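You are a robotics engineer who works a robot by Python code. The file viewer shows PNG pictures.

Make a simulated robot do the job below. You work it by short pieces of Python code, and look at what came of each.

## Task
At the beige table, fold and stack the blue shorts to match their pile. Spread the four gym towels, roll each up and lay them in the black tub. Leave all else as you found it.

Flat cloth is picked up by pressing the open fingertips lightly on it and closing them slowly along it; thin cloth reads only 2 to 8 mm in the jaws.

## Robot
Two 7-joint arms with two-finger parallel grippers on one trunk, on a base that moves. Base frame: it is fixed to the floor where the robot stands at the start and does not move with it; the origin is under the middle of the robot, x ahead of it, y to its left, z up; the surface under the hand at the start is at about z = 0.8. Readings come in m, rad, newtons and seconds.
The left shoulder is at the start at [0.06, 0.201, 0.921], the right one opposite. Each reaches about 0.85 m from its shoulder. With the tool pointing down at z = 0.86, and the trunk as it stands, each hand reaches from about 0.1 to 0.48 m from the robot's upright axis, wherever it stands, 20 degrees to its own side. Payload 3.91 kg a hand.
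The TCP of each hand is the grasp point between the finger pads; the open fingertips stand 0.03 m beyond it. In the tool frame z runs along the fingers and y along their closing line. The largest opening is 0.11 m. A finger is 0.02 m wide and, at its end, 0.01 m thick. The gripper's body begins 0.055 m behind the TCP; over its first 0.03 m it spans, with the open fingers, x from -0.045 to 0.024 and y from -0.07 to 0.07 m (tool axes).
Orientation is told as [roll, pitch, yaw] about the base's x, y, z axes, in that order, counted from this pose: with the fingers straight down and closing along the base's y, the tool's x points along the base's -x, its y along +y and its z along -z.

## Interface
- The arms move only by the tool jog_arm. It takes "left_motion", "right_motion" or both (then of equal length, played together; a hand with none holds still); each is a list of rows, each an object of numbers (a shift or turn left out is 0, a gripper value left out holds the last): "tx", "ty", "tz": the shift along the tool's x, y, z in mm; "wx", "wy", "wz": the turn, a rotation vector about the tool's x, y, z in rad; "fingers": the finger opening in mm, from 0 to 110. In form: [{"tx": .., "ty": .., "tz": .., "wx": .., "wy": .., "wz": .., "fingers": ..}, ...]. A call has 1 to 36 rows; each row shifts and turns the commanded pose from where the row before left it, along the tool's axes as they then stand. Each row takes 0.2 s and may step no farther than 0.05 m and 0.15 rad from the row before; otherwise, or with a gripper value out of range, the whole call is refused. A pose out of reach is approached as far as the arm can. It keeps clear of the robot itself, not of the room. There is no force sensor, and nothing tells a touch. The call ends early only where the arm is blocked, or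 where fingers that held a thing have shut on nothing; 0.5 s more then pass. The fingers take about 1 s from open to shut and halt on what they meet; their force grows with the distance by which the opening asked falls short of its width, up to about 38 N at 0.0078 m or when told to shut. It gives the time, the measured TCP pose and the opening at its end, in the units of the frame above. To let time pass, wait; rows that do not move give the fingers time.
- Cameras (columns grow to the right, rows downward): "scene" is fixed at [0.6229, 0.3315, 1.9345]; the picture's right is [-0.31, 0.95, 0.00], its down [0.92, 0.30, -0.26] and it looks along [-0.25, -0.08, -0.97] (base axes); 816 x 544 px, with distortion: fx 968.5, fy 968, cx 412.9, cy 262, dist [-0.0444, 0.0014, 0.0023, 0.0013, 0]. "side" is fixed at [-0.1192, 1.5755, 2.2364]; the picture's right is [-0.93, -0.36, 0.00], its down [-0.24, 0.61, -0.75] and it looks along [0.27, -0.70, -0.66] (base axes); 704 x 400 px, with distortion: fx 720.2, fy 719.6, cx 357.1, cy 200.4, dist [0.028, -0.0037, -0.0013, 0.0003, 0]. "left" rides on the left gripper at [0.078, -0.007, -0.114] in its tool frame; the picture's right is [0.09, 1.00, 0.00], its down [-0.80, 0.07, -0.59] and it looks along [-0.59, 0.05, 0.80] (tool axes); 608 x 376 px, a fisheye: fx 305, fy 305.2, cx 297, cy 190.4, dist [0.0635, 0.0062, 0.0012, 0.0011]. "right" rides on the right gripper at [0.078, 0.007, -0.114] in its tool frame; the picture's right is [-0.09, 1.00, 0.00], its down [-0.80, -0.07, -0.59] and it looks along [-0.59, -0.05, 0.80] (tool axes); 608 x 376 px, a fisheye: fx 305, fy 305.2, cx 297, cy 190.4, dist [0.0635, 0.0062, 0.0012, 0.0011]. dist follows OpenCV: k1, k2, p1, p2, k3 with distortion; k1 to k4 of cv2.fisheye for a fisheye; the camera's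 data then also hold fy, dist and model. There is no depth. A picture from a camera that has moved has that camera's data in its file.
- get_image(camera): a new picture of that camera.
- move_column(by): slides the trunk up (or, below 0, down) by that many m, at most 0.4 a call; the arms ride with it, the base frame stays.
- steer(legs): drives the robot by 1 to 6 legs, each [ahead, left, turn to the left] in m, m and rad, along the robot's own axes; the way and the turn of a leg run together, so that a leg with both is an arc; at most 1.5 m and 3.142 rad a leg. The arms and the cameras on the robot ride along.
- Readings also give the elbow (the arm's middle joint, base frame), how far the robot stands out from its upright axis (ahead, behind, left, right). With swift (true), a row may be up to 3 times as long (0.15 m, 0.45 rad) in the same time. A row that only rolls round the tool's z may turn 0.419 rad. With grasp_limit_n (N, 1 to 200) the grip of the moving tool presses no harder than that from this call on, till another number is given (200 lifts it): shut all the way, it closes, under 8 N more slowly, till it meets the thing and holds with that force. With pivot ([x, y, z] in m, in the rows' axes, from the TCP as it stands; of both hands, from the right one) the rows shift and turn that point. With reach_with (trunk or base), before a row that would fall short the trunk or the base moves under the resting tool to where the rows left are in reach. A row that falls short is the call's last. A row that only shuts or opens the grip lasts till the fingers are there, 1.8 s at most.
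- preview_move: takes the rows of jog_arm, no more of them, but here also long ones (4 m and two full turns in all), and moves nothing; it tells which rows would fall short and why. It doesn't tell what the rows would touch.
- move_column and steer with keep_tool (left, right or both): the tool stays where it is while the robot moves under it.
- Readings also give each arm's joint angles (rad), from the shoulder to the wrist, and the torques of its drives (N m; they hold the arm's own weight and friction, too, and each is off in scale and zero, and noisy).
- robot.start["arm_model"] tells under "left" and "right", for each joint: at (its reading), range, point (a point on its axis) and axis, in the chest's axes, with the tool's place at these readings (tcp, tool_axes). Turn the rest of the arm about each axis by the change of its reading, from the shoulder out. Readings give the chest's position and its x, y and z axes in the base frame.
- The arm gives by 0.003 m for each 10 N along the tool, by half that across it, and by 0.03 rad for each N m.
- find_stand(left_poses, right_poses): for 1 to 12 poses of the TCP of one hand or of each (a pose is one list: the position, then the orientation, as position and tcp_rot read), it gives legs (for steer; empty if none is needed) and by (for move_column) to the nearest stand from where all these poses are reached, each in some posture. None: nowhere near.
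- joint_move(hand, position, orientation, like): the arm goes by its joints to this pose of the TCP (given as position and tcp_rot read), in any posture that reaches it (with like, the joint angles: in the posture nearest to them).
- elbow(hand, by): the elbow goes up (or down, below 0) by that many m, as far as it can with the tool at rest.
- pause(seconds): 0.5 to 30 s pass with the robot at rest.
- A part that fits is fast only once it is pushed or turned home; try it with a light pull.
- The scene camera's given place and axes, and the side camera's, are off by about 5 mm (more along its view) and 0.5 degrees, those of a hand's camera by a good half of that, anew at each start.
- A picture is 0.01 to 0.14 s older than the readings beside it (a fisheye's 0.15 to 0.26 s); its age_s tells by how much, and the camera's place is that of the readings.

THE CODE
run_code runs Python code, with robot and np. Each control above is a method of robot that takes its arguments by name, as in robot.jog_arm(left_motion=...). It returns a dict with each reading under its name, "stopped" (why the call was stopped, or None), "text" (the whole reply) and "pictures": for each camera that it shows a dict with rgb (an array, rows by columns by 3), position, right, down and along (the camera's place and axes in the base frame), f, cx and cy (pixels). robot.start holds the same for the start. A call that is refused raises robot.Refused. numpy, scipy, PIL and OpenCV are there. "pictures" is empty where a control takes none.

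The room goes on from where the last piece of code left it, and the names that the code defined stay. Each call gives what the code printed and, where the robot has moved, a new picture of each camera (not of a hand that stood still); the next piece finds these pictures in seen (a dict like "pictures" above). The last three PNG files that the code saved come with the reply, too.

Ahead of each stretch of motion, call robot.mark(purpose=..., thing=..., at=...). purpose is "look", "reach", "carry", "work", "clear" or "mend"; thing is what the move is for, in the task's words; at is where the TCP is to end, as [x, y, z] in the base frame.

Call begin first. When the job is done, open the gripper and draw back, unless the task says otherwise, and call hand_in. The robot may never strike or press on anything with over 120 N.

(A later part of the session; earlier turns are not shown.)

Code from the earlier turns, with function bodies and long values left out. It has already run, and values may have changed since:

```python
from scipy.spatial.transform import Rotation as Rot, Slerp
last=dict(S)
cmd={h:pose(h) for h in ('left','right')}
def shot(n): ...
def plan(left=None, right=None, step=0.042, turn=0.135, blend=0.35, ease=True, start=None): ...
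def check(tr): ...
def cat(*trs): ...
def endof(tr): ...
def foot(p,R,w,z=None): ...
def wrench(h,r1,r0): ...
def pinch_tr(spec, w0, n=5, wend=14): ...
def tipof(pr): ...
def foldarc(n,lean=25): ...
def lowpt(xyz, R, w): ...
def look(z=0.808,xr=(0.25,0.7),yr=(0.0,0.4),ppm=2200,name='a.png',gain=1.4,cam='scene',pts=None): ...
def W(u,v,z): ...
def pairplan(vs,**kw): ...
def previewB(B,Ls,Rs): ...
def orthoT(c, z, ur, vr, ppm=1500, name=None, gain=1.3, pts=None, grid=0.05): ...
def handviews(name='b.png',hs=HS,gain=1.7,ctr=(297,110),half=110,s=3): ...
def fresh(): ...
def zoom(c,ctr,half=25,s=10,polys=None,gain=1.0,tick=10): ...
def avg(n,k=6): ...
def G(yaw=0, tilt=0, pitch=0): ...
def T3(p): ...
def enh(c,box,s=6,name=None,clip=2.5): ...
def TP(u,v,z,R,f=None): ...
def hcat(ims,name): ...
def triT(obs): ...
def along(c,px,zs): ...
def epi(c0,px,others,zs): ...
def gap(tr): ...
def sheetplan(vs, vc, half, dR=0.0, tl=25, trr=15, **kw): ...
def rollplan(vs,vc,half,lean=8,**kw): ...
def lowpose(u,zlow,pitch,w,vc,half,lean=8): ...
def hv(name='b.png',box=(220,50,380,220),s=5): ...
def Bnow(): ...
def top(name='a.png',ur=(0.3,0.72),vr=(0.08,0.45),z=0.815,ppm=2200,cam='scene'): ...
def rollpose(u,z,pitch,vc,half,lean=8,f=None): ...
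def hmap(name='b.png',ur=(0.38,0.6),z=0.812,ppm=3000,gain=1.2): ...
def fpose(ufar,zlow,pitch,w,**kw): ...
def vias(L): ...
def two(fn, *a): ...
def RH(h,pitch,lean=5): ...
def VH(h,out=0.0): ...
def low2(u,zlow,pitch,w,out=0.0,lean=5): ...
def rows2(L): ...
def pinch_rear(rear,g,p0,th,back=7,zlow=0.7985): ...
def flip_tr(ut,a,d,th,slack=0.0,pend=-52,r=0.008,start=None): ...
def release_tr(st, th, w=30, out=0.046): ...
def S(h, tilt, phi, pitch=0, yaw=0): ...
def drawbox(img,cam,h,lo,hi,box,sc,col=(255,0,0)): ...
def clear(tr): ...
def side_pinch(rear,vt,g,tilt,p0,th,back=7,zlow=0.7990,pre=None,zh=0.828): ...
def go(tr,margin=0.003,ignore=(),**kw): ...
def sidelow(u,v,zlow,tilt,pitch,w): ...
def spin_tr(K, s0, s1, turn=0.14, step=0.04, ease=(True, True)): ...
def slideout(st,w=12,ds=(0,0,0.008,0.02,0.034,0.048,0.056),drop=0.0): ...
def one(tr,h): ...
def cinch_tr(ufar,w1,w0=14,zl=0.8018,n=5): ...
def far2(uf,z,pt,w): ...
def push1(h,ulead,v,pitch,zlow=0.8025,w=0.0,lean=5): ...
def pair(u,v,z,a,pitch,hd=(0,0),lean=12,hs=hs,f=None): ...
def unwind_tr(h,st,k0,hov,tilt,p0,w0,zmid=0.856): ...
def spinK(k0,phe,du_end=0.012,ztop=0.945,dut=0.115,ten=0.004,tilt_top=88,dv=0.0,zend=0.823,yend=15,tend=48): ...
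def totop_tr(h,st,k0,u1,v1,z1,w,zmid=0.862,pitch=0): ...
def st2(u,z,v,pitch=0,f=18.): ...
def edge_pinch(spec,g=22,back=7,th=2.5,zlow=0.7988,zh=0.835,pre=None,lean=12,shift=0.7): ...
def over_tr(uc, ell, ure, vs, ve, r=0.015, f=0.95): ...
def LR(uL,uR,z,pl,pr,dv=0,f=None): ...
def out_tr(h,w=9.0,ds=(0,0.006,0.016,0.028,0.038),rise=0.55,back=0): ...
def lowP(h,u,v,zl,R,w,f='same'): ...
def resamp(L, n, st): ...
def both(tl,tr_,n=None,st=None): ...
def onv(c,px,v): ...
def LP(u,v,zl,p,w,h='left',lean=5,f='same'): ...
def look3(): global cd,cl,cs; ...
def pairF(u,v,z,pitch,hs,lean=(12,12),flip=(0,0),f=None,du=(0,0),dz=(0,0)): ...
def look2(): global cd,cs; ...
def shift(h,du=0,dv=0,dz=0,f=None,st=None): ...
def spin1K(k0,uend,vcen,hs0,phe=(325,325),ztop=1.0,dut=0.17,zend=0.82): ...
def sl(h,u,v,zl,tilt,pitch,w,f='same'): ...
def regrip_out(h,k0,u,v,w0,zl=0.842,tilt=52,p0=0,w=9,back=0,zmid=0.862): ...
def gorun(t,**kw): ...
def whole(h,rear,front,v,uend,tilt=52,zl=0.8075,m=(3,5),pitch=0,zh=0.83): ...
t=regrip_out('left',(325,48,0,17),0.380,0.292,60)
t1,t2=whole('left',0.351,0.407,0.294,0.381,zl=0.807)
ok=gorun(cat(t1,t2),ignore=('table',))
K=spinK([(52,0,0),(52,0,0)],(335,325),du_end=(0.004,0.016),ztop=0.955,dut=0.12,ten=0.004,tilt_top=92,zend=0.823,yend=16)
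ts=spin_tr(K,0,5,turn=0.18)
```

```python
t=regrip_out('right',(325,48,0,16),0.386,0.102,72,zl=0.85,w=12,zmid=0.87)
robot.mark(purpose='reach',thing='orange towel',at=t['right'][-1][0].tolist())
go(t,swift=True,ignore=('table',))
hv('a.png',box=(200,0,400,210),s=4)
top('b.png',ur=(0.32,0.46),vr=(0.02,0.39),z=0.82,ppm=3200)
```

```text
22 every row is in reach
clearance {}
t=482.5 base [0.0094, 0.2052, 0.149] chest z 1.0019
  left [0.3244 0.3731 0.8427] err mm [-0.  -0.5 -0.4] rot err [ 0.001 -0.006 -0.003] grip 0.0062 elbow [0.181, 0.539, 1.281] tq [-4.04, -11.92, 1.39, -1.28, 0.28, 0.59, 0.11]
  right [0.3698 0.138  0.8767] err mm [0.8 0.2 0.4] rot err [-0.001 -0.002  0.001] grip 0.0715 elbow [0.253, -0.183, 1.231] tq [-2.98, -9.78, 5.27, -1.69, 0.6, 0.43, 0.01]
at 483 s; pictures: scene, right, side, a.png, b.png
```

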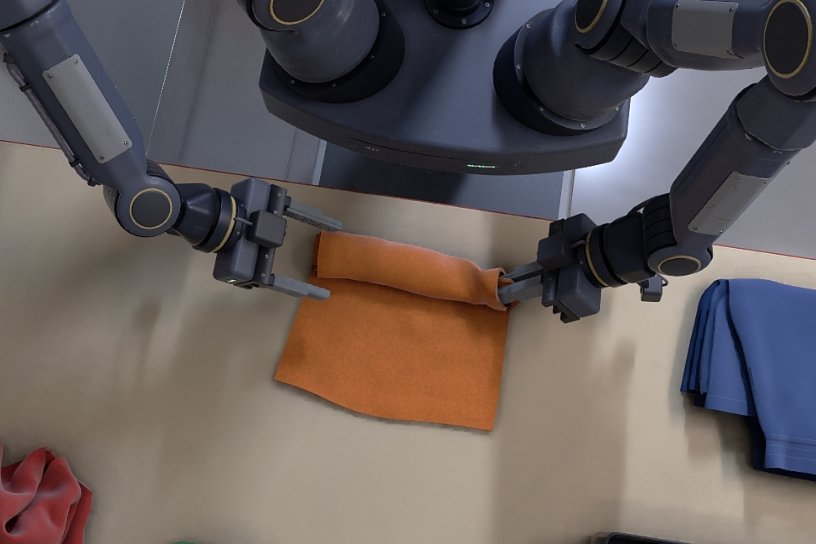

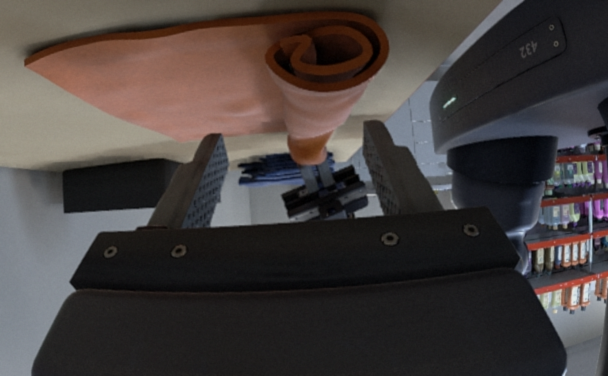

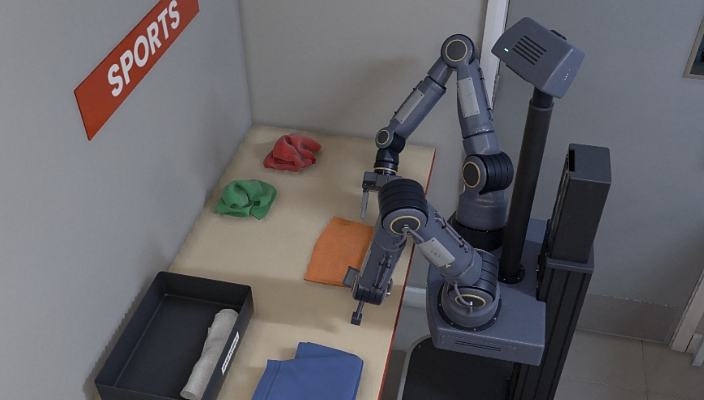

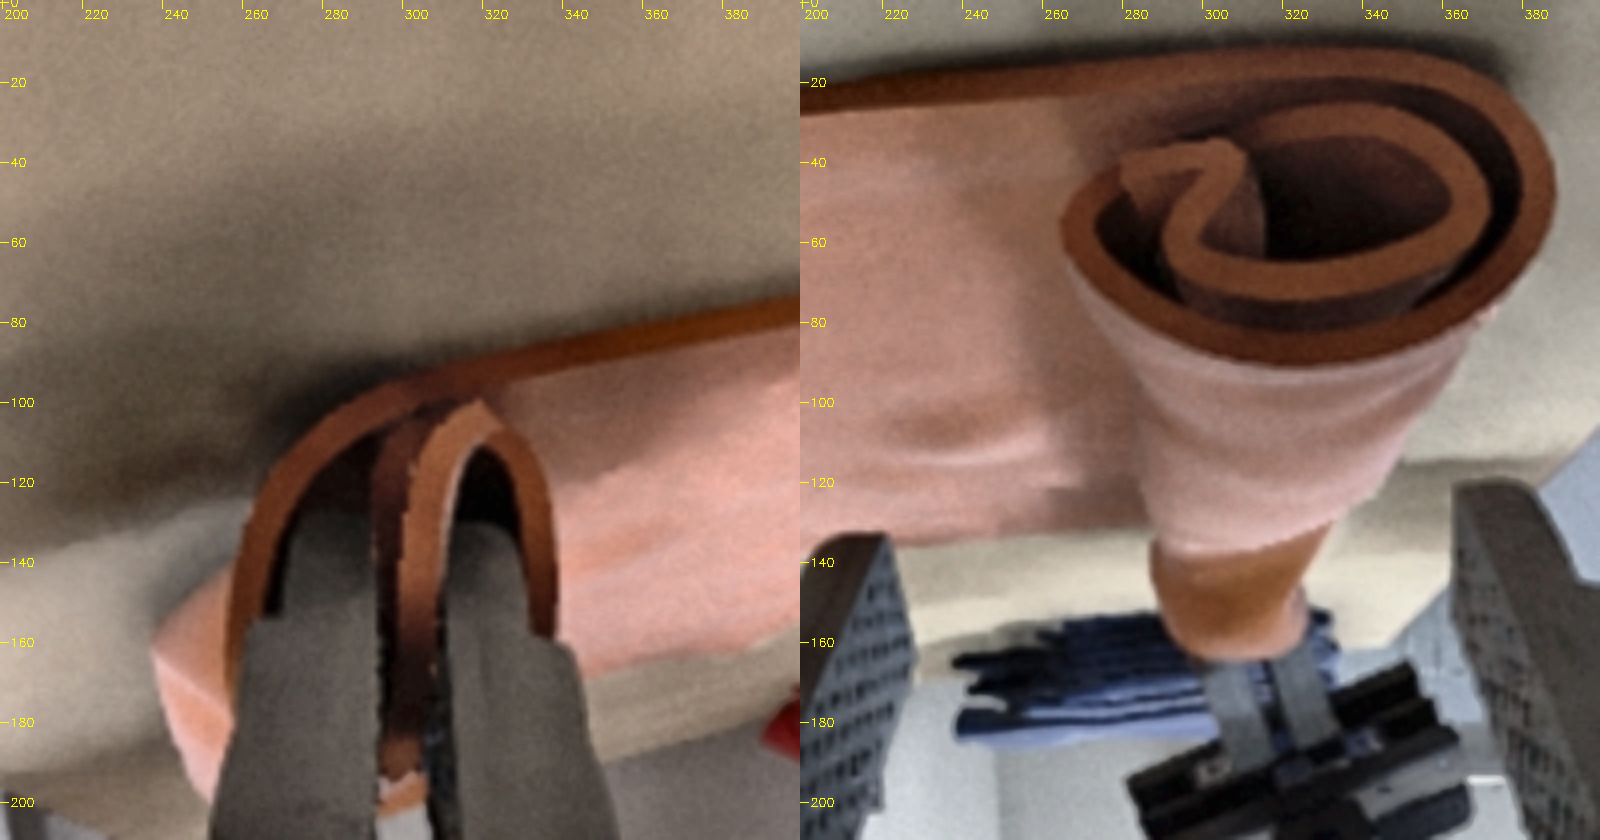

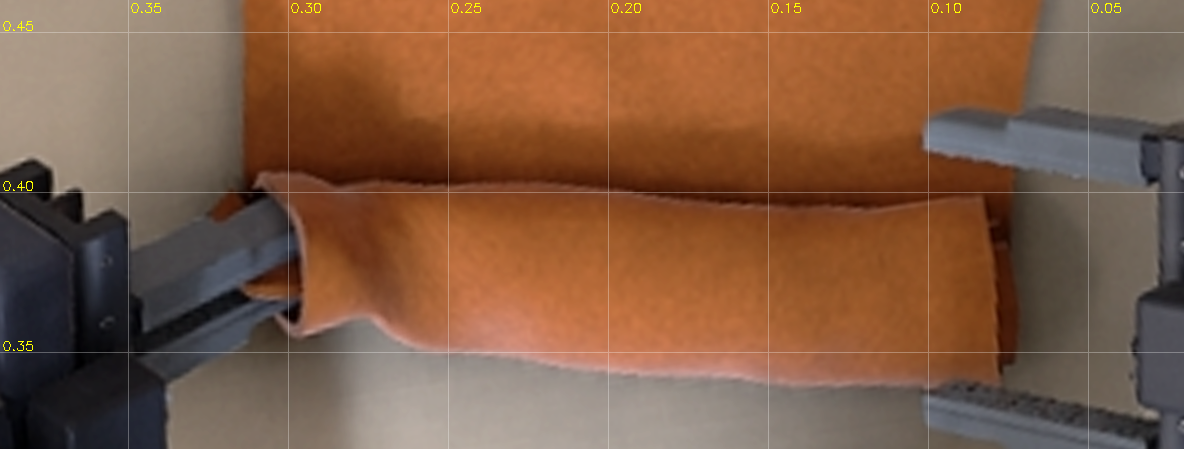

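```python
t1,t2=whole('right',0.340,0.398,0.104,0.362,zl=0.8075,zh=0.835)
robot.mark(purpose='reach',thing='orange towel',at=t2['right'][-1][0].tolist())
ok=gorun(cat(t1,t2),ignore=('table',)); print(ok)
c1=shot('right')
if ok:
    t=regrip_out('left',(335,48,0,16),0.378,0.290,72,zl=0.85,w=12,zmid=0.87,back=10)
    robot.mark(purpose='reach',thing='orange towel',at=t['left'][-1][0].tolist())
    go(t,swift=True,ignore=('table',))
hv('a.png',box=(200,0,400,210),s=4)
top('b.png',ur=(0.31,0.57),vr=(0.02,0.39),z=0.82,ppm=3000)
```

```text
clearance {('right', 'table'): (0.028, 3)}
t=486.3 base [0.0094, 0.2052, 0.149] chest z 1.0019
  left [0.3246 0.3731 0.8426] err mm [ 0.2 -0.5 -0.5] rot err [ 0.001 -0.006 -0.003] grip 0.0062 elbow [0.181, 0.539, 1.281] tq [-3.96, -12.31, 1.24, -1.38, 0.29, 0.56, 0.06]
  right [0.3461 0.1357 0.8349] err mm [ 1.1 -0.3  1.1] rot err [0.003 0.005 0.001] grip 0.0126 elbow [0.272, -0.202, 1.198] tq [-2.56, -9.57, 4.6, -0.58, 0.09, 0.58, -0.03]
True
22 every row is in reach
clearance {}
t=491.6 base [0.0094, 0.2052, 0.149] chest z 1.0019
  left [0.3244 0.3684 0.8752] err mm [ 0.1 -0.5 -1.1] rot err [ 0.002 -0.002 -0.006] grip 0.0718 elbow [0.129, 0.631, 1.243] tq [-4.53, -14.23, 3.06, -2.13, 0.49, 0.54, 0.05]
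  right [0.346  0.136  0.8345] err mm [1.  0.  0.7] rot err [0.003 0.005 0.001] grip 0.0126 elbow [0.272, -0.202, 1.198] tq [-2.74, -9.72, 5.01, -0.57, 0.16, 0.37, -0.04]
at 492 s; pictures: scene, right, left, side, a.png, b.png
```

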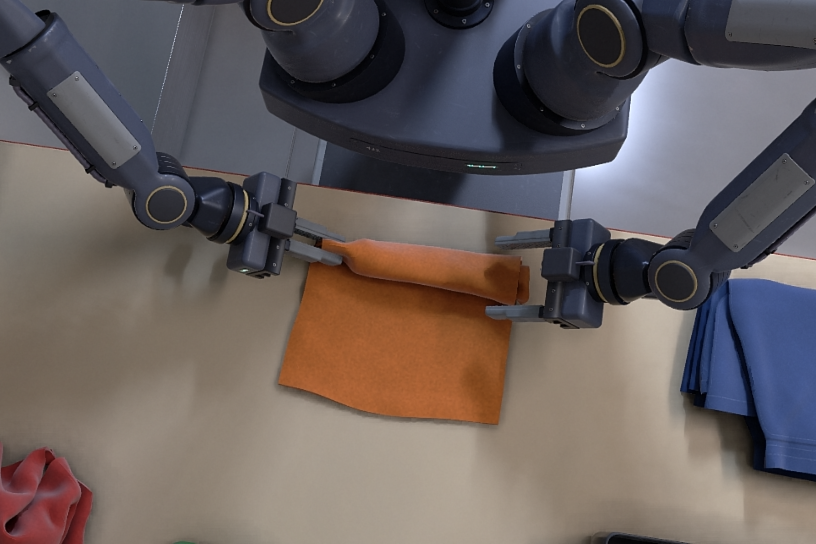

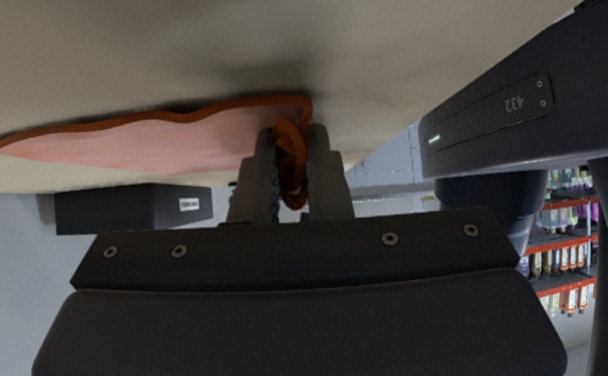

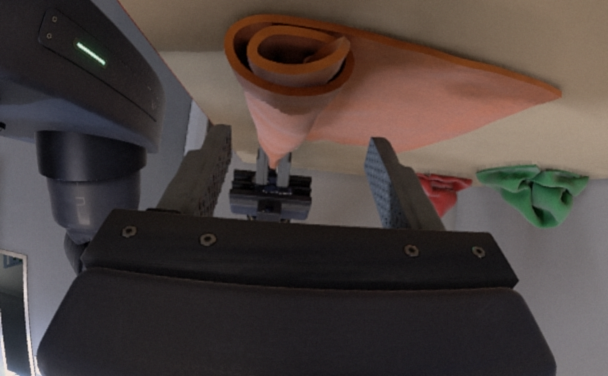

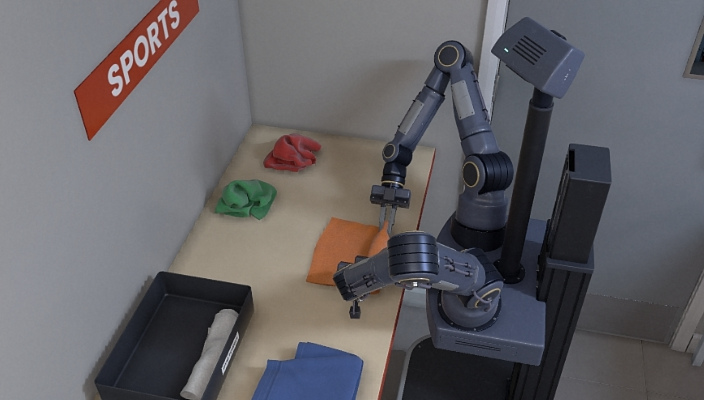

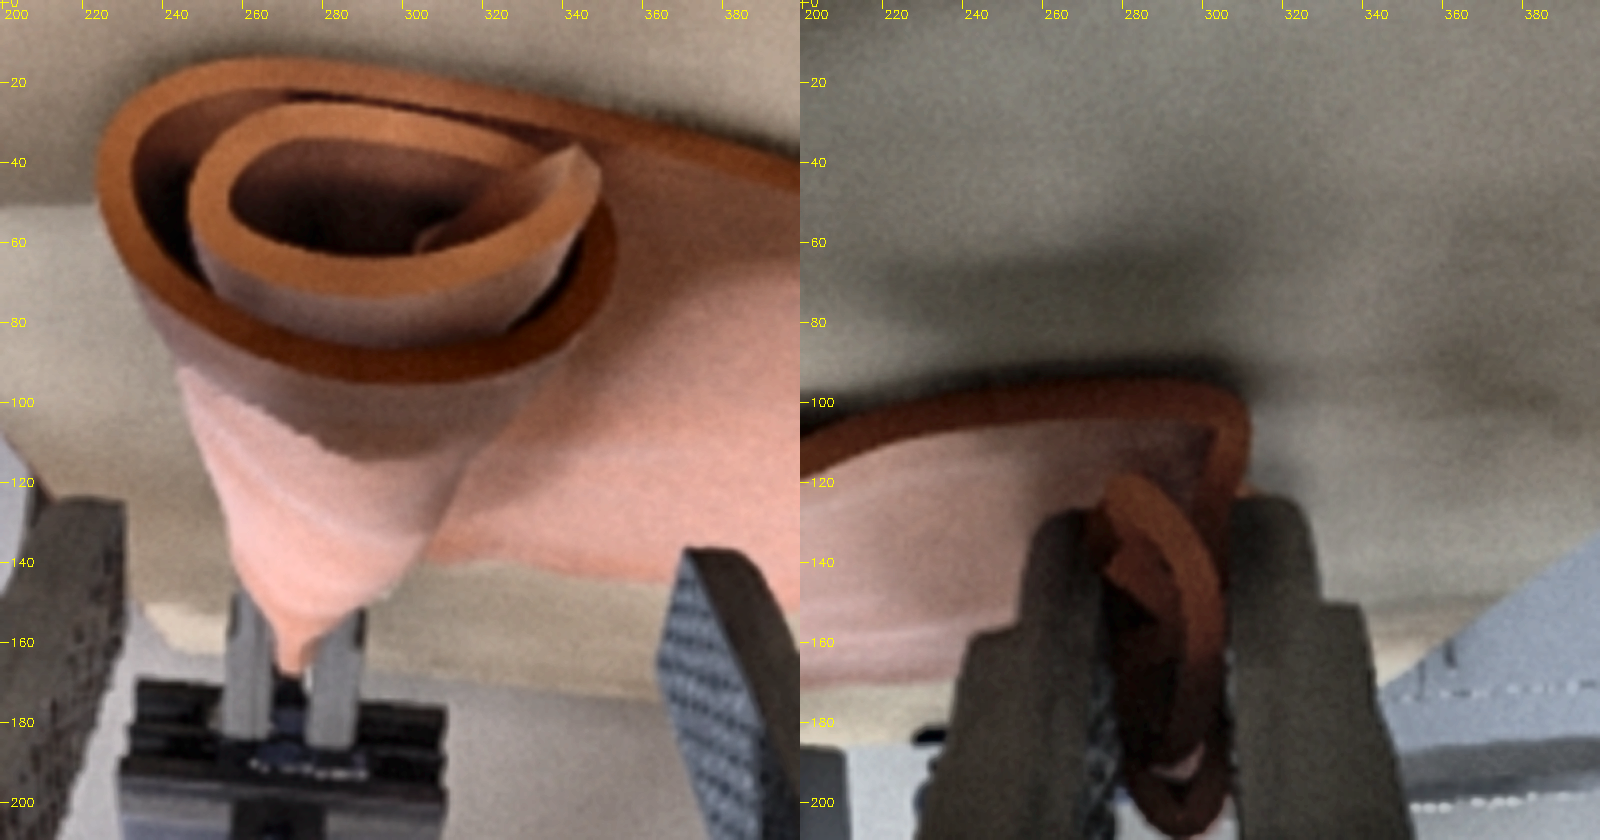

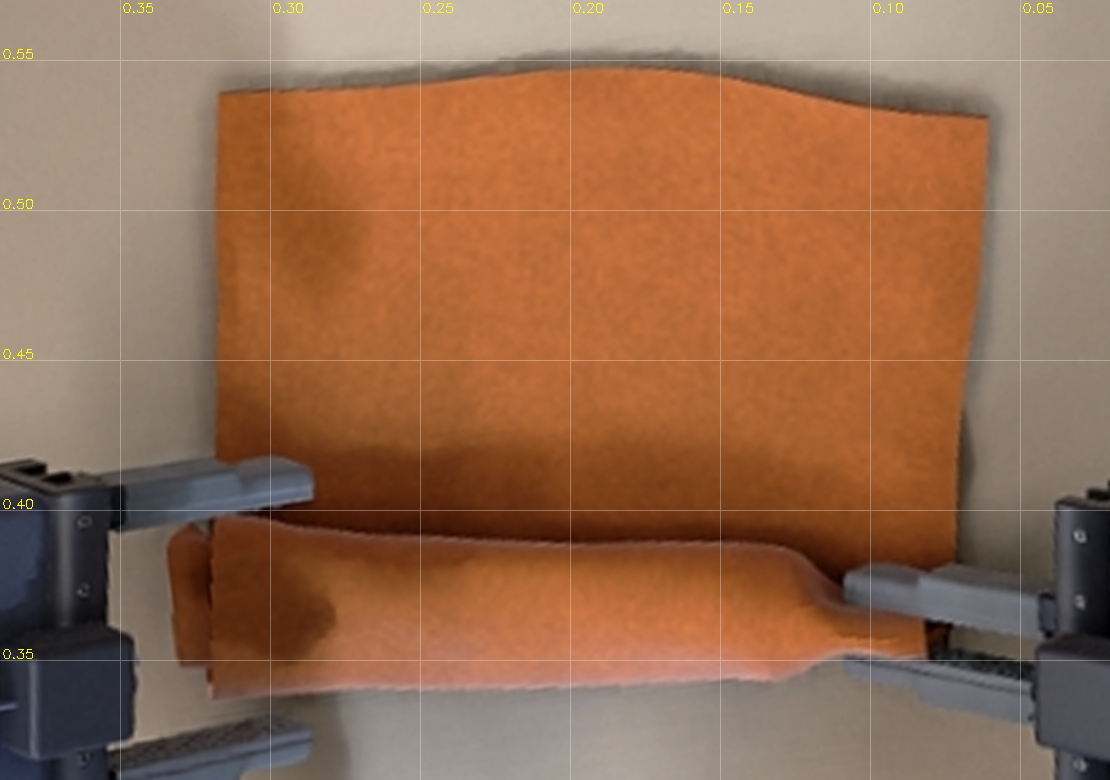

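```python
t1,t2=whole('left',0.338,0.398,0.295,0.361,zl=0.8075,zh=0.835)
robot.mark(purpose='reach',thing='orange towel',at=t2['left'][-1][0].tolist())
ok=gorun(cat(t1,t2),ignore=('table',)); print(ok)
c1=shot('left')
if ok:
    K=spinK([(52,0,0),(52,0,0)],(335,335),du_end=(0.029,0.028),ztop=0.935,dut=0.115,ten=0.004,tilt_top=92,zend=0.826,yend=15)
    ts=spin_tr(K,0,5,turn=0.18); print(len(ts['left']),clear(ts),check(ts))
    robot.mark(purpose='work',thing='orange towel',at=ts['left'][-1][0].tolist())
    go(ts,ignore=('table',),swift=True)
    print(last['left_joint angles'],last['right_joint angles'])
hv('a.png',box=(200,20,400,230),s=4)
top('b.png',ur=(0.32,0.55),vr=(0.02,0.39),z=0.82,ppm=3000)
```

```text
clearance {('left', 'table'): (0.028, 3)}
t=494.1 base [0.0094, 0.2052, 0.149] chest z 1.002
  left [0.3069 0.3707 0.8333] err mm [ 0.2 -0.5 -0.5] rot err [-0.004  0.004 -0.002] grip 0.0099 elbow [0.144, 0.657, 1.21] tq [-3.49, -15.28, 2.85, -1.13, 0.2, 0.14, 0.0]
  right [0.3459 0.1362 0.8345] err mm [0.9 0.2 0.7] rot err [0.005 0.005 0.001] grip 0.0126 elbow [0.272, -0.202, 1.197] tq [-2.65, -10.0, 4.66, -0.63, 0.06, 0.3, -0.03]
True
35 {('left', 'pileB'): (0.02, 18), ('left', 'pileC'): (0.024, 18)} every row is in reach
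clearance {('left', 'pileB'): (0.02, 18), ('left', 'pileC'): (0.024, 18)}
t=501.6 base [0.0094, 0.2052, 0.149] chest z 1.0023
  left [0.3295 0.3748 0.8458] err mm [-0.  -0.7 -0.3] rot err [ 0.001 -0.005 -0.001] grip 0.0092 elbow [0.198, 0.499, 1.288] tq [-2.82, -11.27, 0.06, -1.56, 0.38, 0.22, 0.18]
  right [0.3678 0.1393 0.8472] err mm [0.8 0.5 1.1] rot err [ 0.003 -0.003  0.001] grip 0.0102 elbow [0.28, -0.003, 1.288] tq [-2.18, -6.9, -0.02, -1.21, 0.55, 0.47, 0.25]
[-0.229, 0.545, -0.585, 2.358, 1.358, 0.817, 2.998] [-0.312, 0.576, -0.67, 2.349, 1.375, 0.871, 3.0]
at 502 s; pictures: scene, right, left, side, a.png, b.png
```

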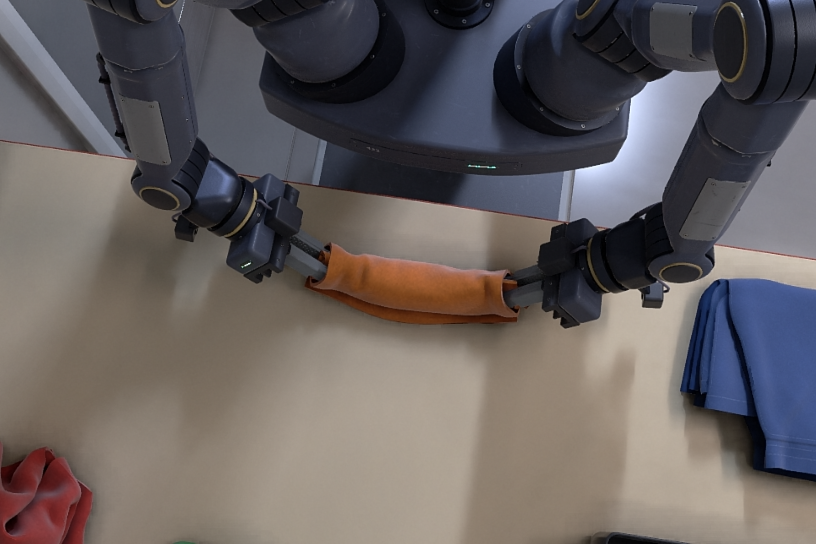

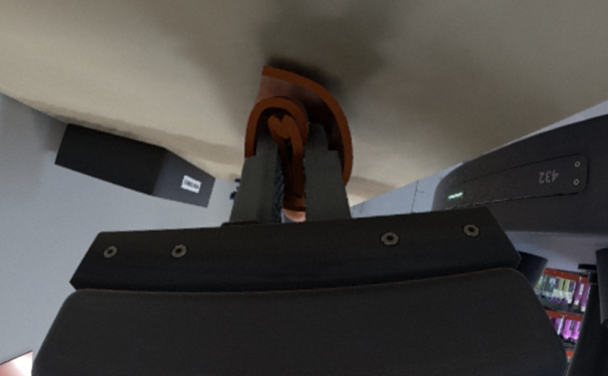

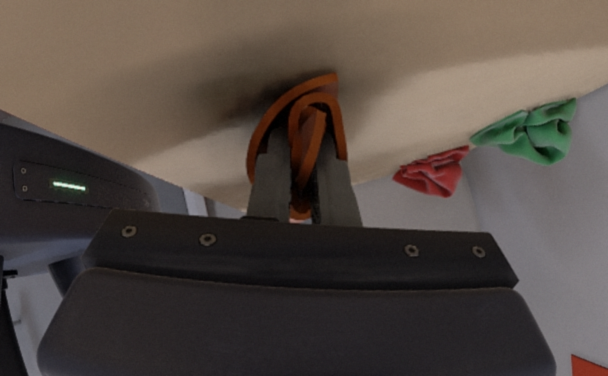

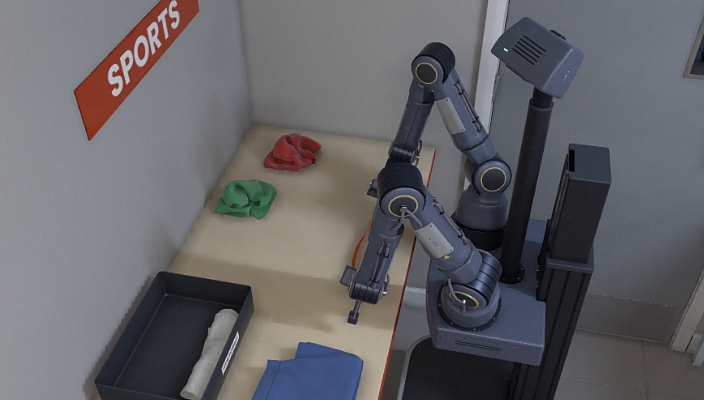

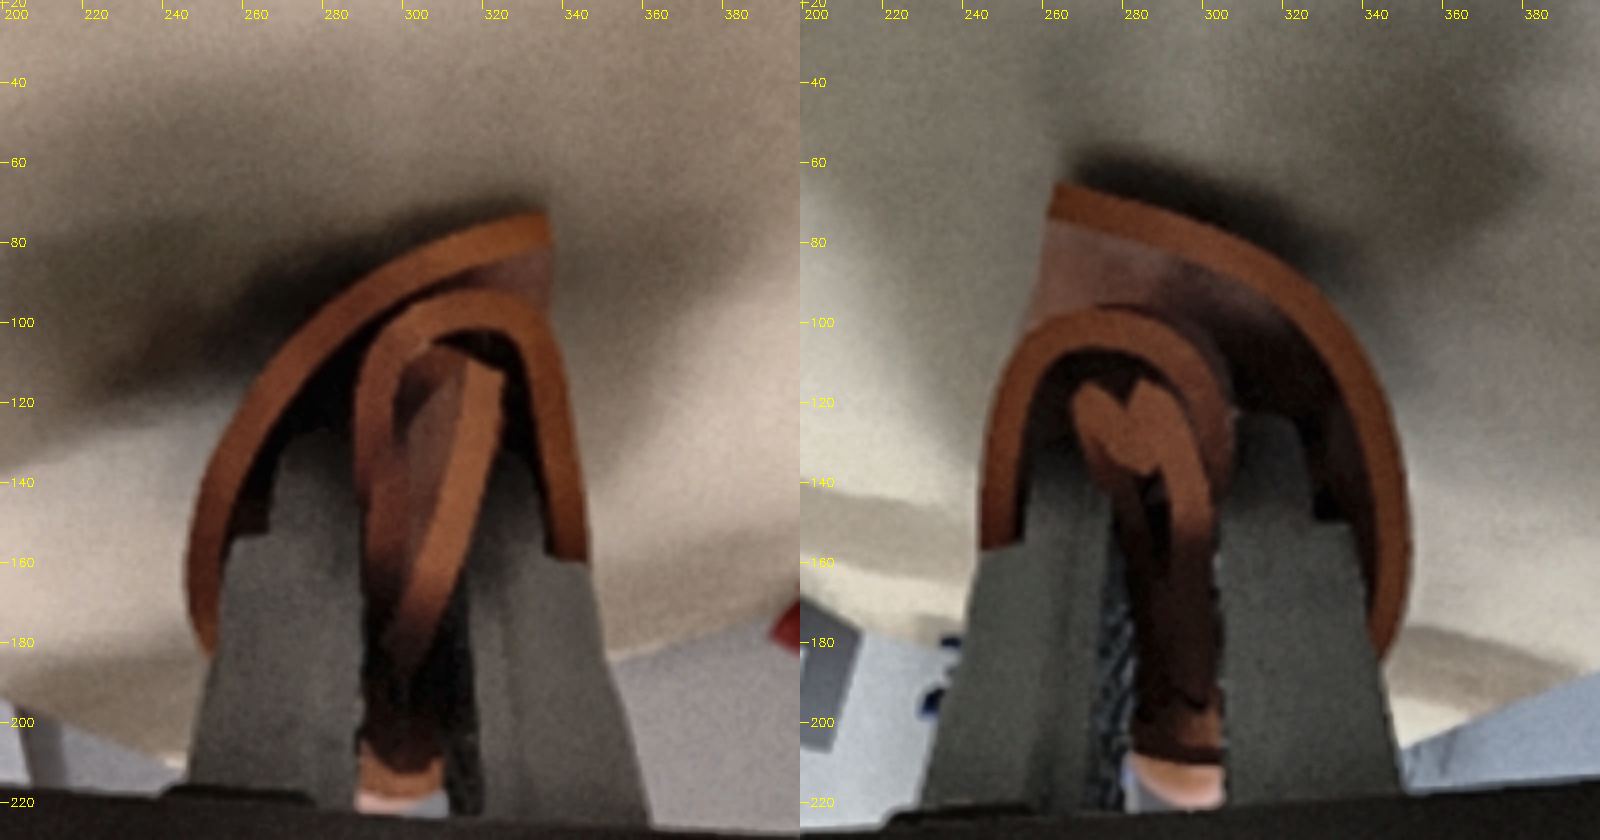

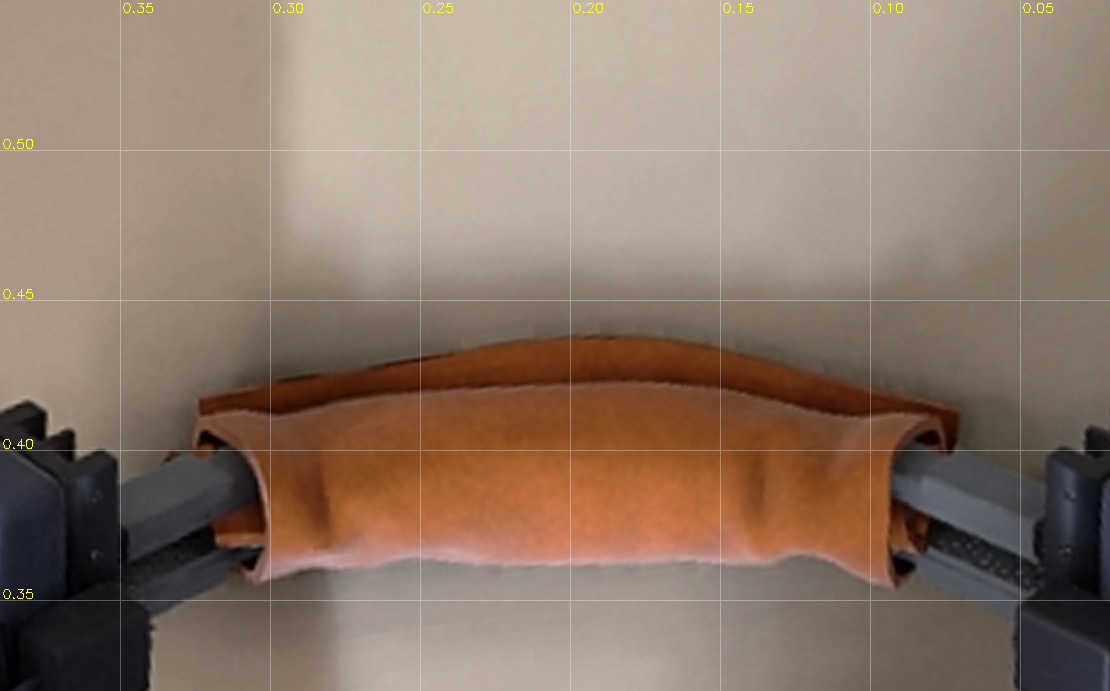

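```python
t1=out_tr('left',w=15,back=10,rise=0.65,ds=(0,0.007,0.018,0.032,0.044)); st=endof(t1)
t2=totop_tr('left',st,(325,48,0,15),0.396,0.203,0.865,100,zmid=0.875)
t=cat(t1,t2); print(len(t['left']),check(t))
robot.mark(purpose='reach',thing='rolled orange towel',at=t['left'][-1][0].tolist())
go(t,swift=True,ignore=('table',))
top('a.png',ur=(0.32,0.50),vr=(0.02,0.39),z=0.82,ppm=3000)
c=shot('left'); hcat([orthoT(c,0.82,(0.33,0.47),(0.16,0.30),4500,gain=1.1,grid=0.01),orthoT(c,0.805,(0.33,0.47),(0.16,0.30),4500,gain=1.1,grid=0.01)],'b.png')
enh(shot('side'),(320,200,410,310),8,'c.png',clip=1.5)
```

```text
23 every row is in reach
clearance {}
t=507.3 base [0.0094, 0.2052, 0.149] chest z 1.0017
  left [0.3583 0.2649 0.8943] err mm [-0.7 -0.1 -0.6] rot err [-0.001 -0.002 -0.005] grip 0.1001 elbow [0.193, 0.461, 1.299] tq [-5.75, -13.25, 2.23, -5.13, 0.12, 0.07, 0.05]
  right [0.3681 0.1387 0.8465] err mm [ 1.1 -0.1  0.4] rot err [ 0.001 -0.004  0.001] grip 0.0102 elbow [0.279, -0.004, 1.288] tq [-3.02, -7.24, 1.11, -1.18, 0.38, 0.89, 0.23]
at 507 s; pictures: scene, left, side, a.png, b.png, c.png
```

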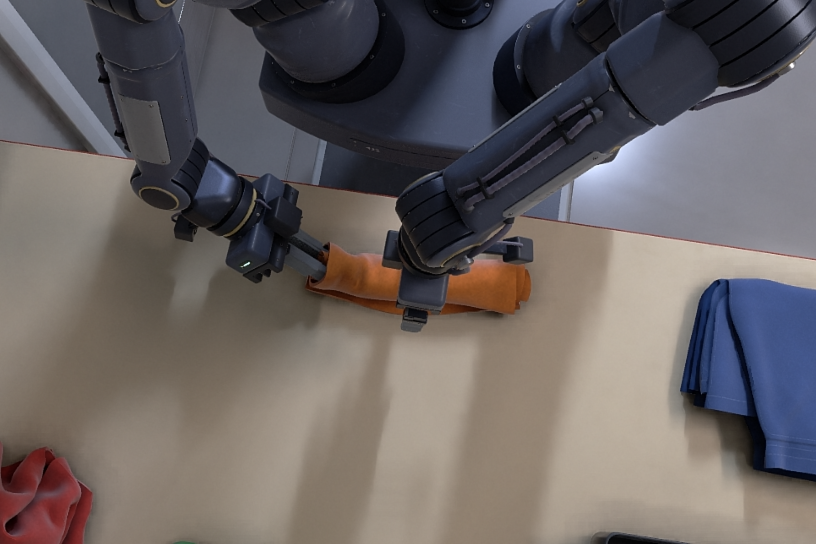

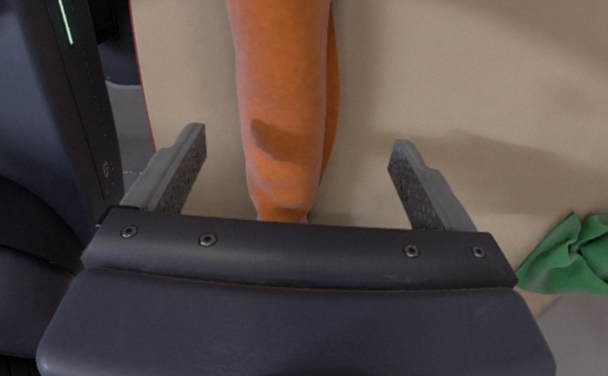

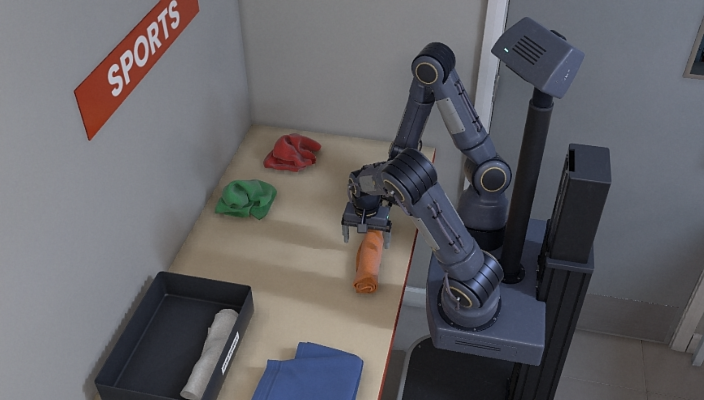

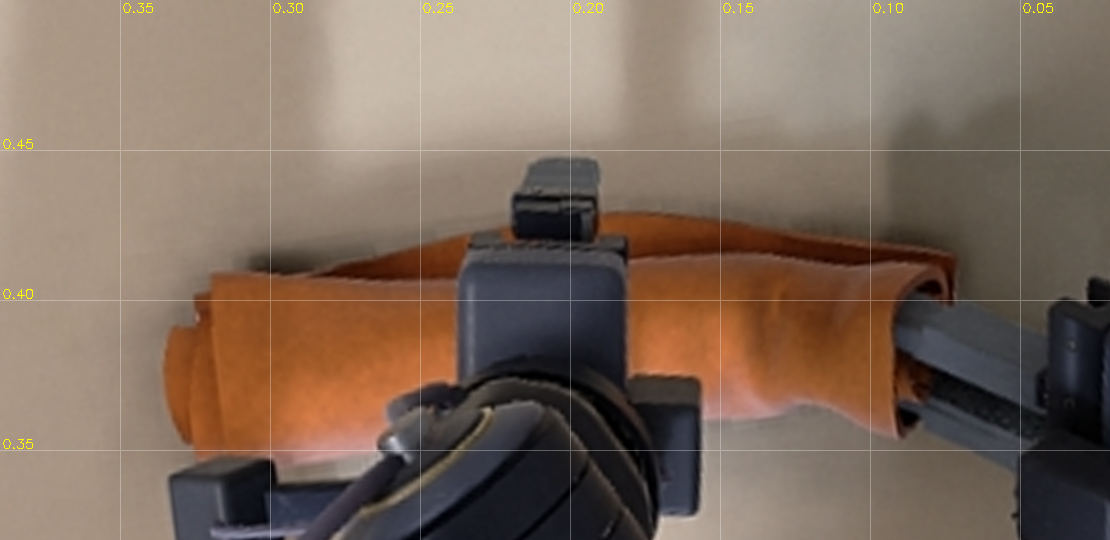

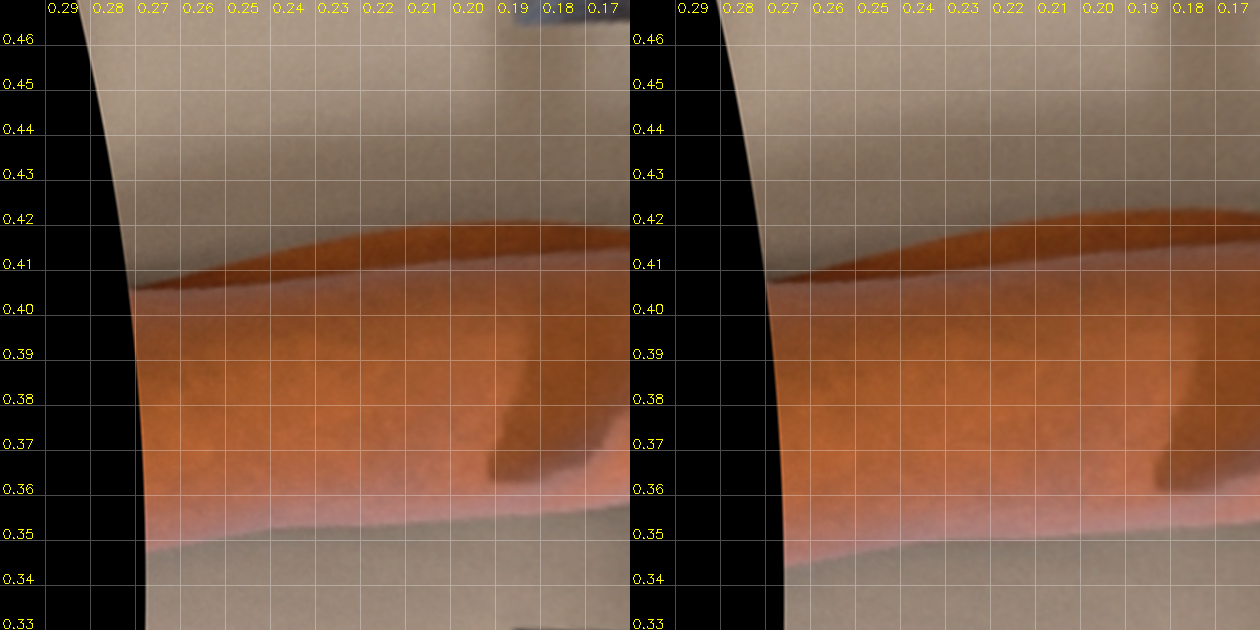

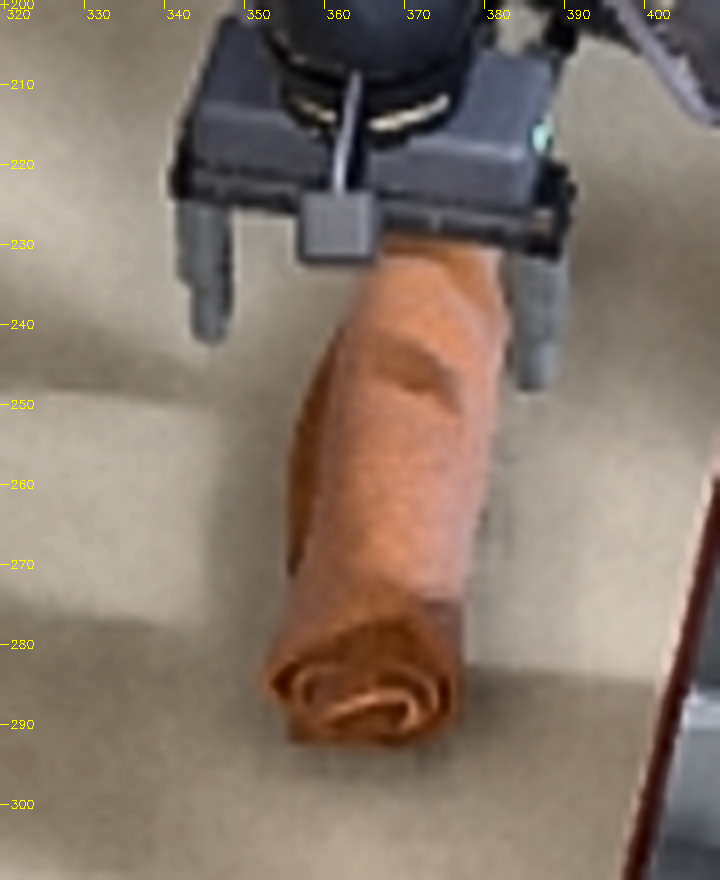

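```python
R=RH('left',0,5); vg=0.204
a=lowP('left',0.389,vg,0.838,R,86); b=lowP('left',0.389,vg,0.8005,R,86)
t1=plan(left=[a,b],step=0.025)
t2={'left':[lowP('left',u,vg,z,R,86,f) for u,z,f in ((0.389,0.8005,62.),(0.388,0.8005,36.),(0.386,0.801,10.),(0.385,0.802,10.),(0.385,0.802,10.),(0.385,0.802,10.))]}
robot.mark(purpose='reach',thing='rolled orange towel',at=b[0].tolist())
ok=gorun(cat(t1,t2),ignore=('table',)); print(ok)
if ok:
    t=out_tr('right',w=16,back=10,rise=0.7,ds=(0,0.007,0.018,0.032,0.046))
    robot.mark(purpose='clear',thing='rolled orange towel',at=t['right'][-1][0].tolist())
    go(t)
top('a.png',ur=(0.32,0.50),vr=(0.0,0.39),z=0.82,ppm=3000)
hv('b.png',box=(200,0,400,210),s=4)
```

```text
clearance {}
t=510.3 base [0.0094, 0.2052, 0.149] chest z 1.0017
  left [0.3473 0.2632 0.8322] err mm [-0.6 -1.1 -0.6] rot err [-0.     0.002 -0.   ] grip 0.0167 elbow [0.228, 0.438, 1.281] tq [-3.63, -15.17, 1.52, -2.92, 0.03, 0.53, 0.02]
  right [0.3679 0.1391 0.8465] err mm [0.9 0.3 0.4] rot err [ 0.003 -0.003  0.003] grip 0.0102 elbow [0.28, -0.004, 1.2881] tq [-2.48, -7.24, 0.03, -1.63, 0.53, 0.45, 0.21]
True
clearance {}
t=512.9 base [0.0094, 0.2052, 0.149] chest z 1.0017
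  left [0.3475 0.264  0.8324] err mm [-0.4 -0.3 -0.4] rot err [-0.     0.004 -0.002] grip 0.0165 elbow [0.228, 0.439, 1.281] tq [-4.7, -14.68, 2.01, -3.12, 0.06, 0.11, 0.08]
  right [0.3642 0.1003 0.8707] err mm [1.2 0.2 0.1] rot err [ 0.004  0.004 -0.003] grip 0.0169 elbow [0.246, -0.032, 1.303] tq [-3.62, -6.45, 1.37, -1.82, 0.44, 0.86, 0.1]
at 513 s; pictures: scene, right, left, side, a.png, b.png
```

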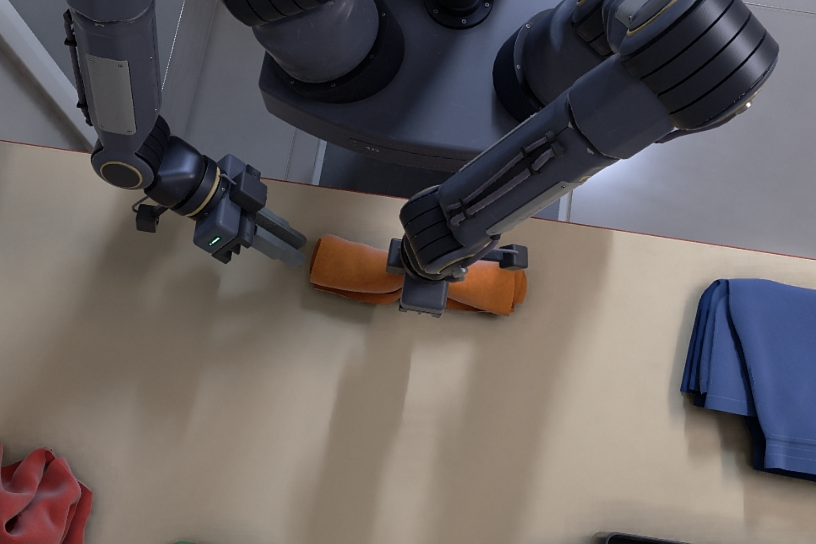

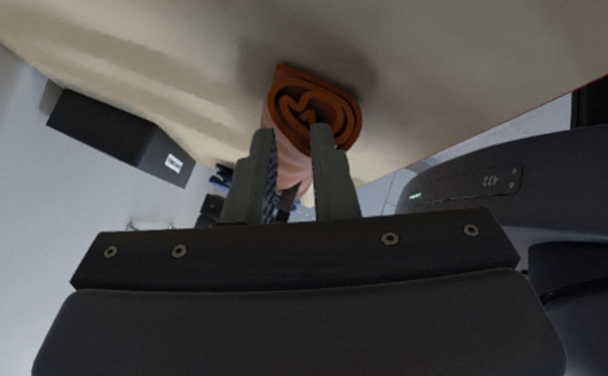

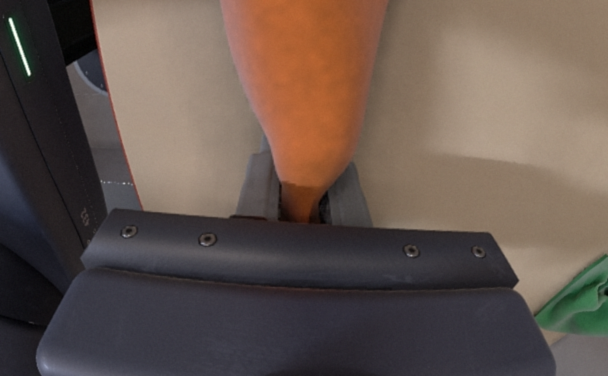

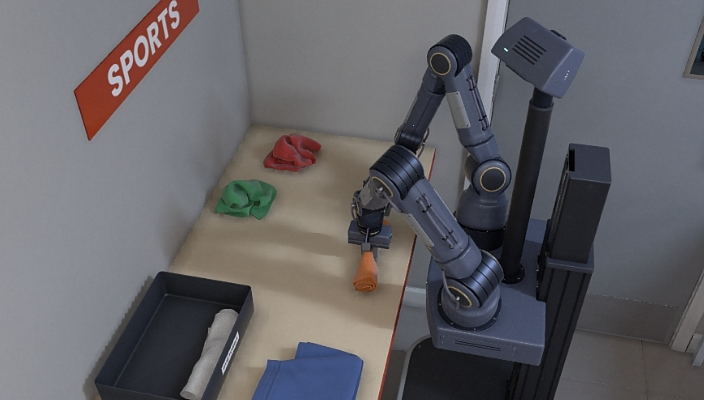

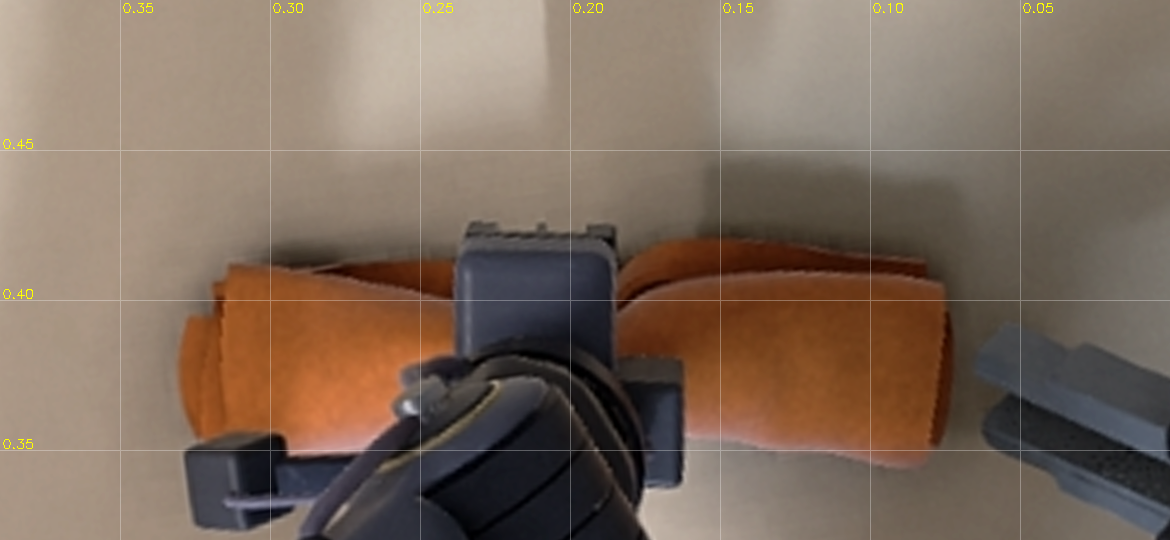

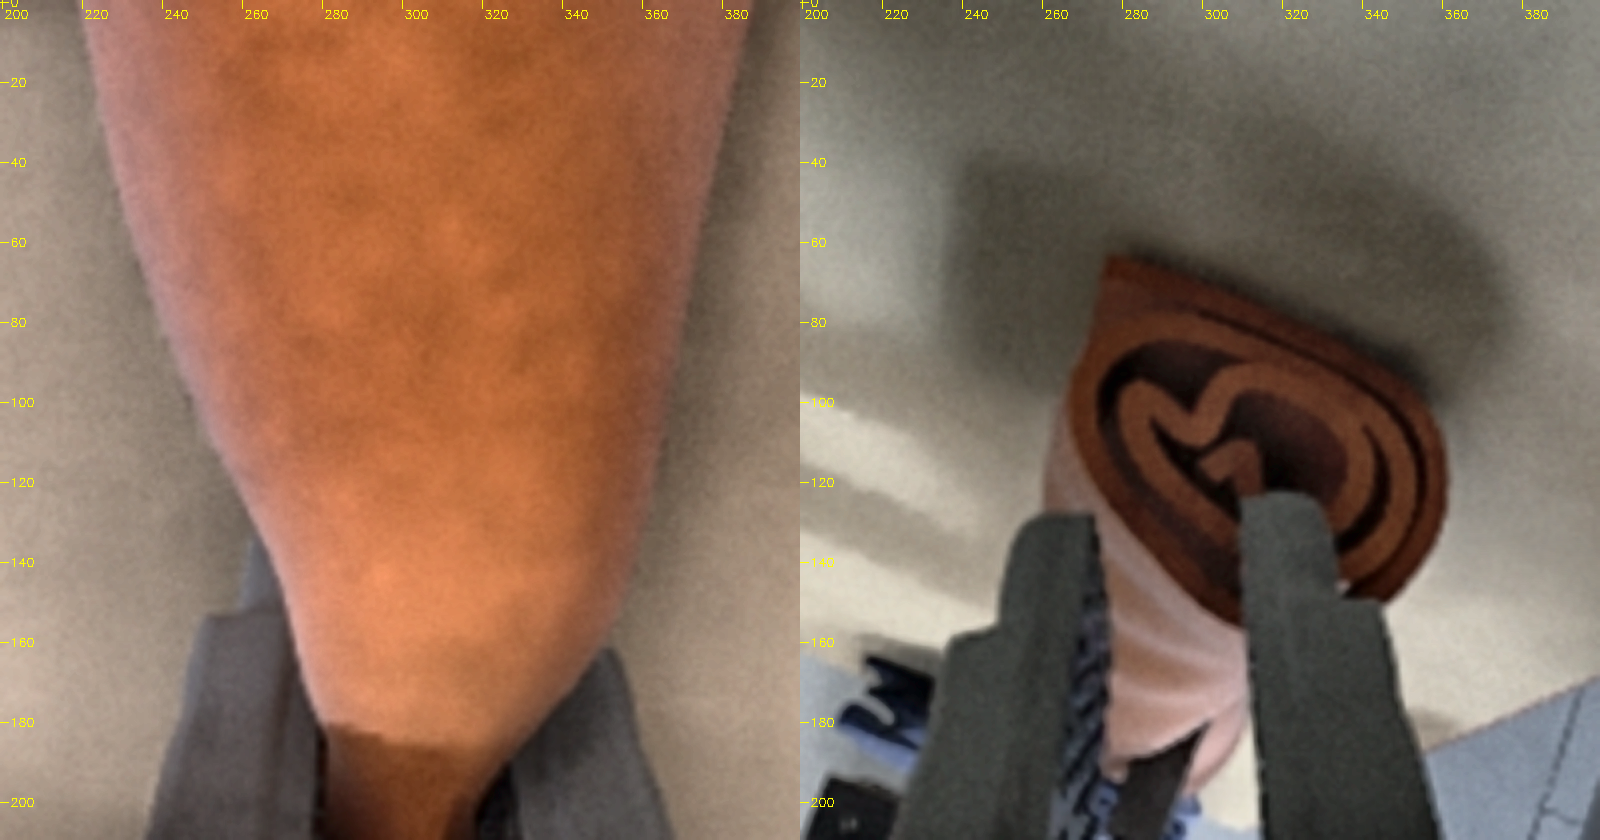

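```python
print(Rot.from_matrix(S('right',0,90,25).T@G(0,25,0)).magnitude())
vv=0.616
tl=plan(left=[TP(0.390,0.220,0.86,RH('left',0)),TP(0.47,0.33,0.955,RH('left',6)),TP(0.69,0.56,0.975,RH('left',24)),TP(0.80,vv,0.948,RH('left',38))],step=[0.022,0.035,0.042,0.032])
u0,v0,z0=T3(tipof(cmd['right']))
K={'right':[(0,325,48,0,15,u0,v0,z0),(1,280,42,0,9,u0+0.01,v0-0.01,0.895),(2,165,14,15,0,0.54,0.07,0.94),(3,90,0,25,0,0.70,0.112,0.895)]}
tr_=spin_tr(K,0,3,turn=0.26); tr_={'right':[(p,R,36.0 if i>4 else None) for i,(p,R,_) in enumerate(tr_['right'])]}
print(len(tl['left']),len(tr_['right']))
t=both(tl,tr_)
robot.mark(purpose='carry',thing='rolled orange towel',at=t['left'][-1][0].tolist())
go(t,swift=True)
enh(avg('side',3),(80,160,330,400),5,'a.png',clip=2)
```

```text
0.0
20 19
clearance {}
t=518.3 base [0.0094, 0.2052, 0.149] chest z 1.0016
  left [0.6742 0.7336 0.9715] err mm [-1.   0.3 -0.1] rot err [ 0.001  0.002 -0.001] grip 0.0155 elbow [0.257, 0.613, 1.164] tq [-9.26, -28.69, 2.39, -6.76, 0.34, -0.61, 0.02]
  right [0.6622 0.2183 0.9229] err mm [0.9 0.2 0.7] rot err [0.002 0.001 0.001] grip 0.036 elbow [0.326, 0.071, 1.247] tq [-6.02, -14.98, 1.87, -5.15, -0.19, -0.54, 0.04]
at 519 s; pictures: scene, right, left, side, a.png
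```

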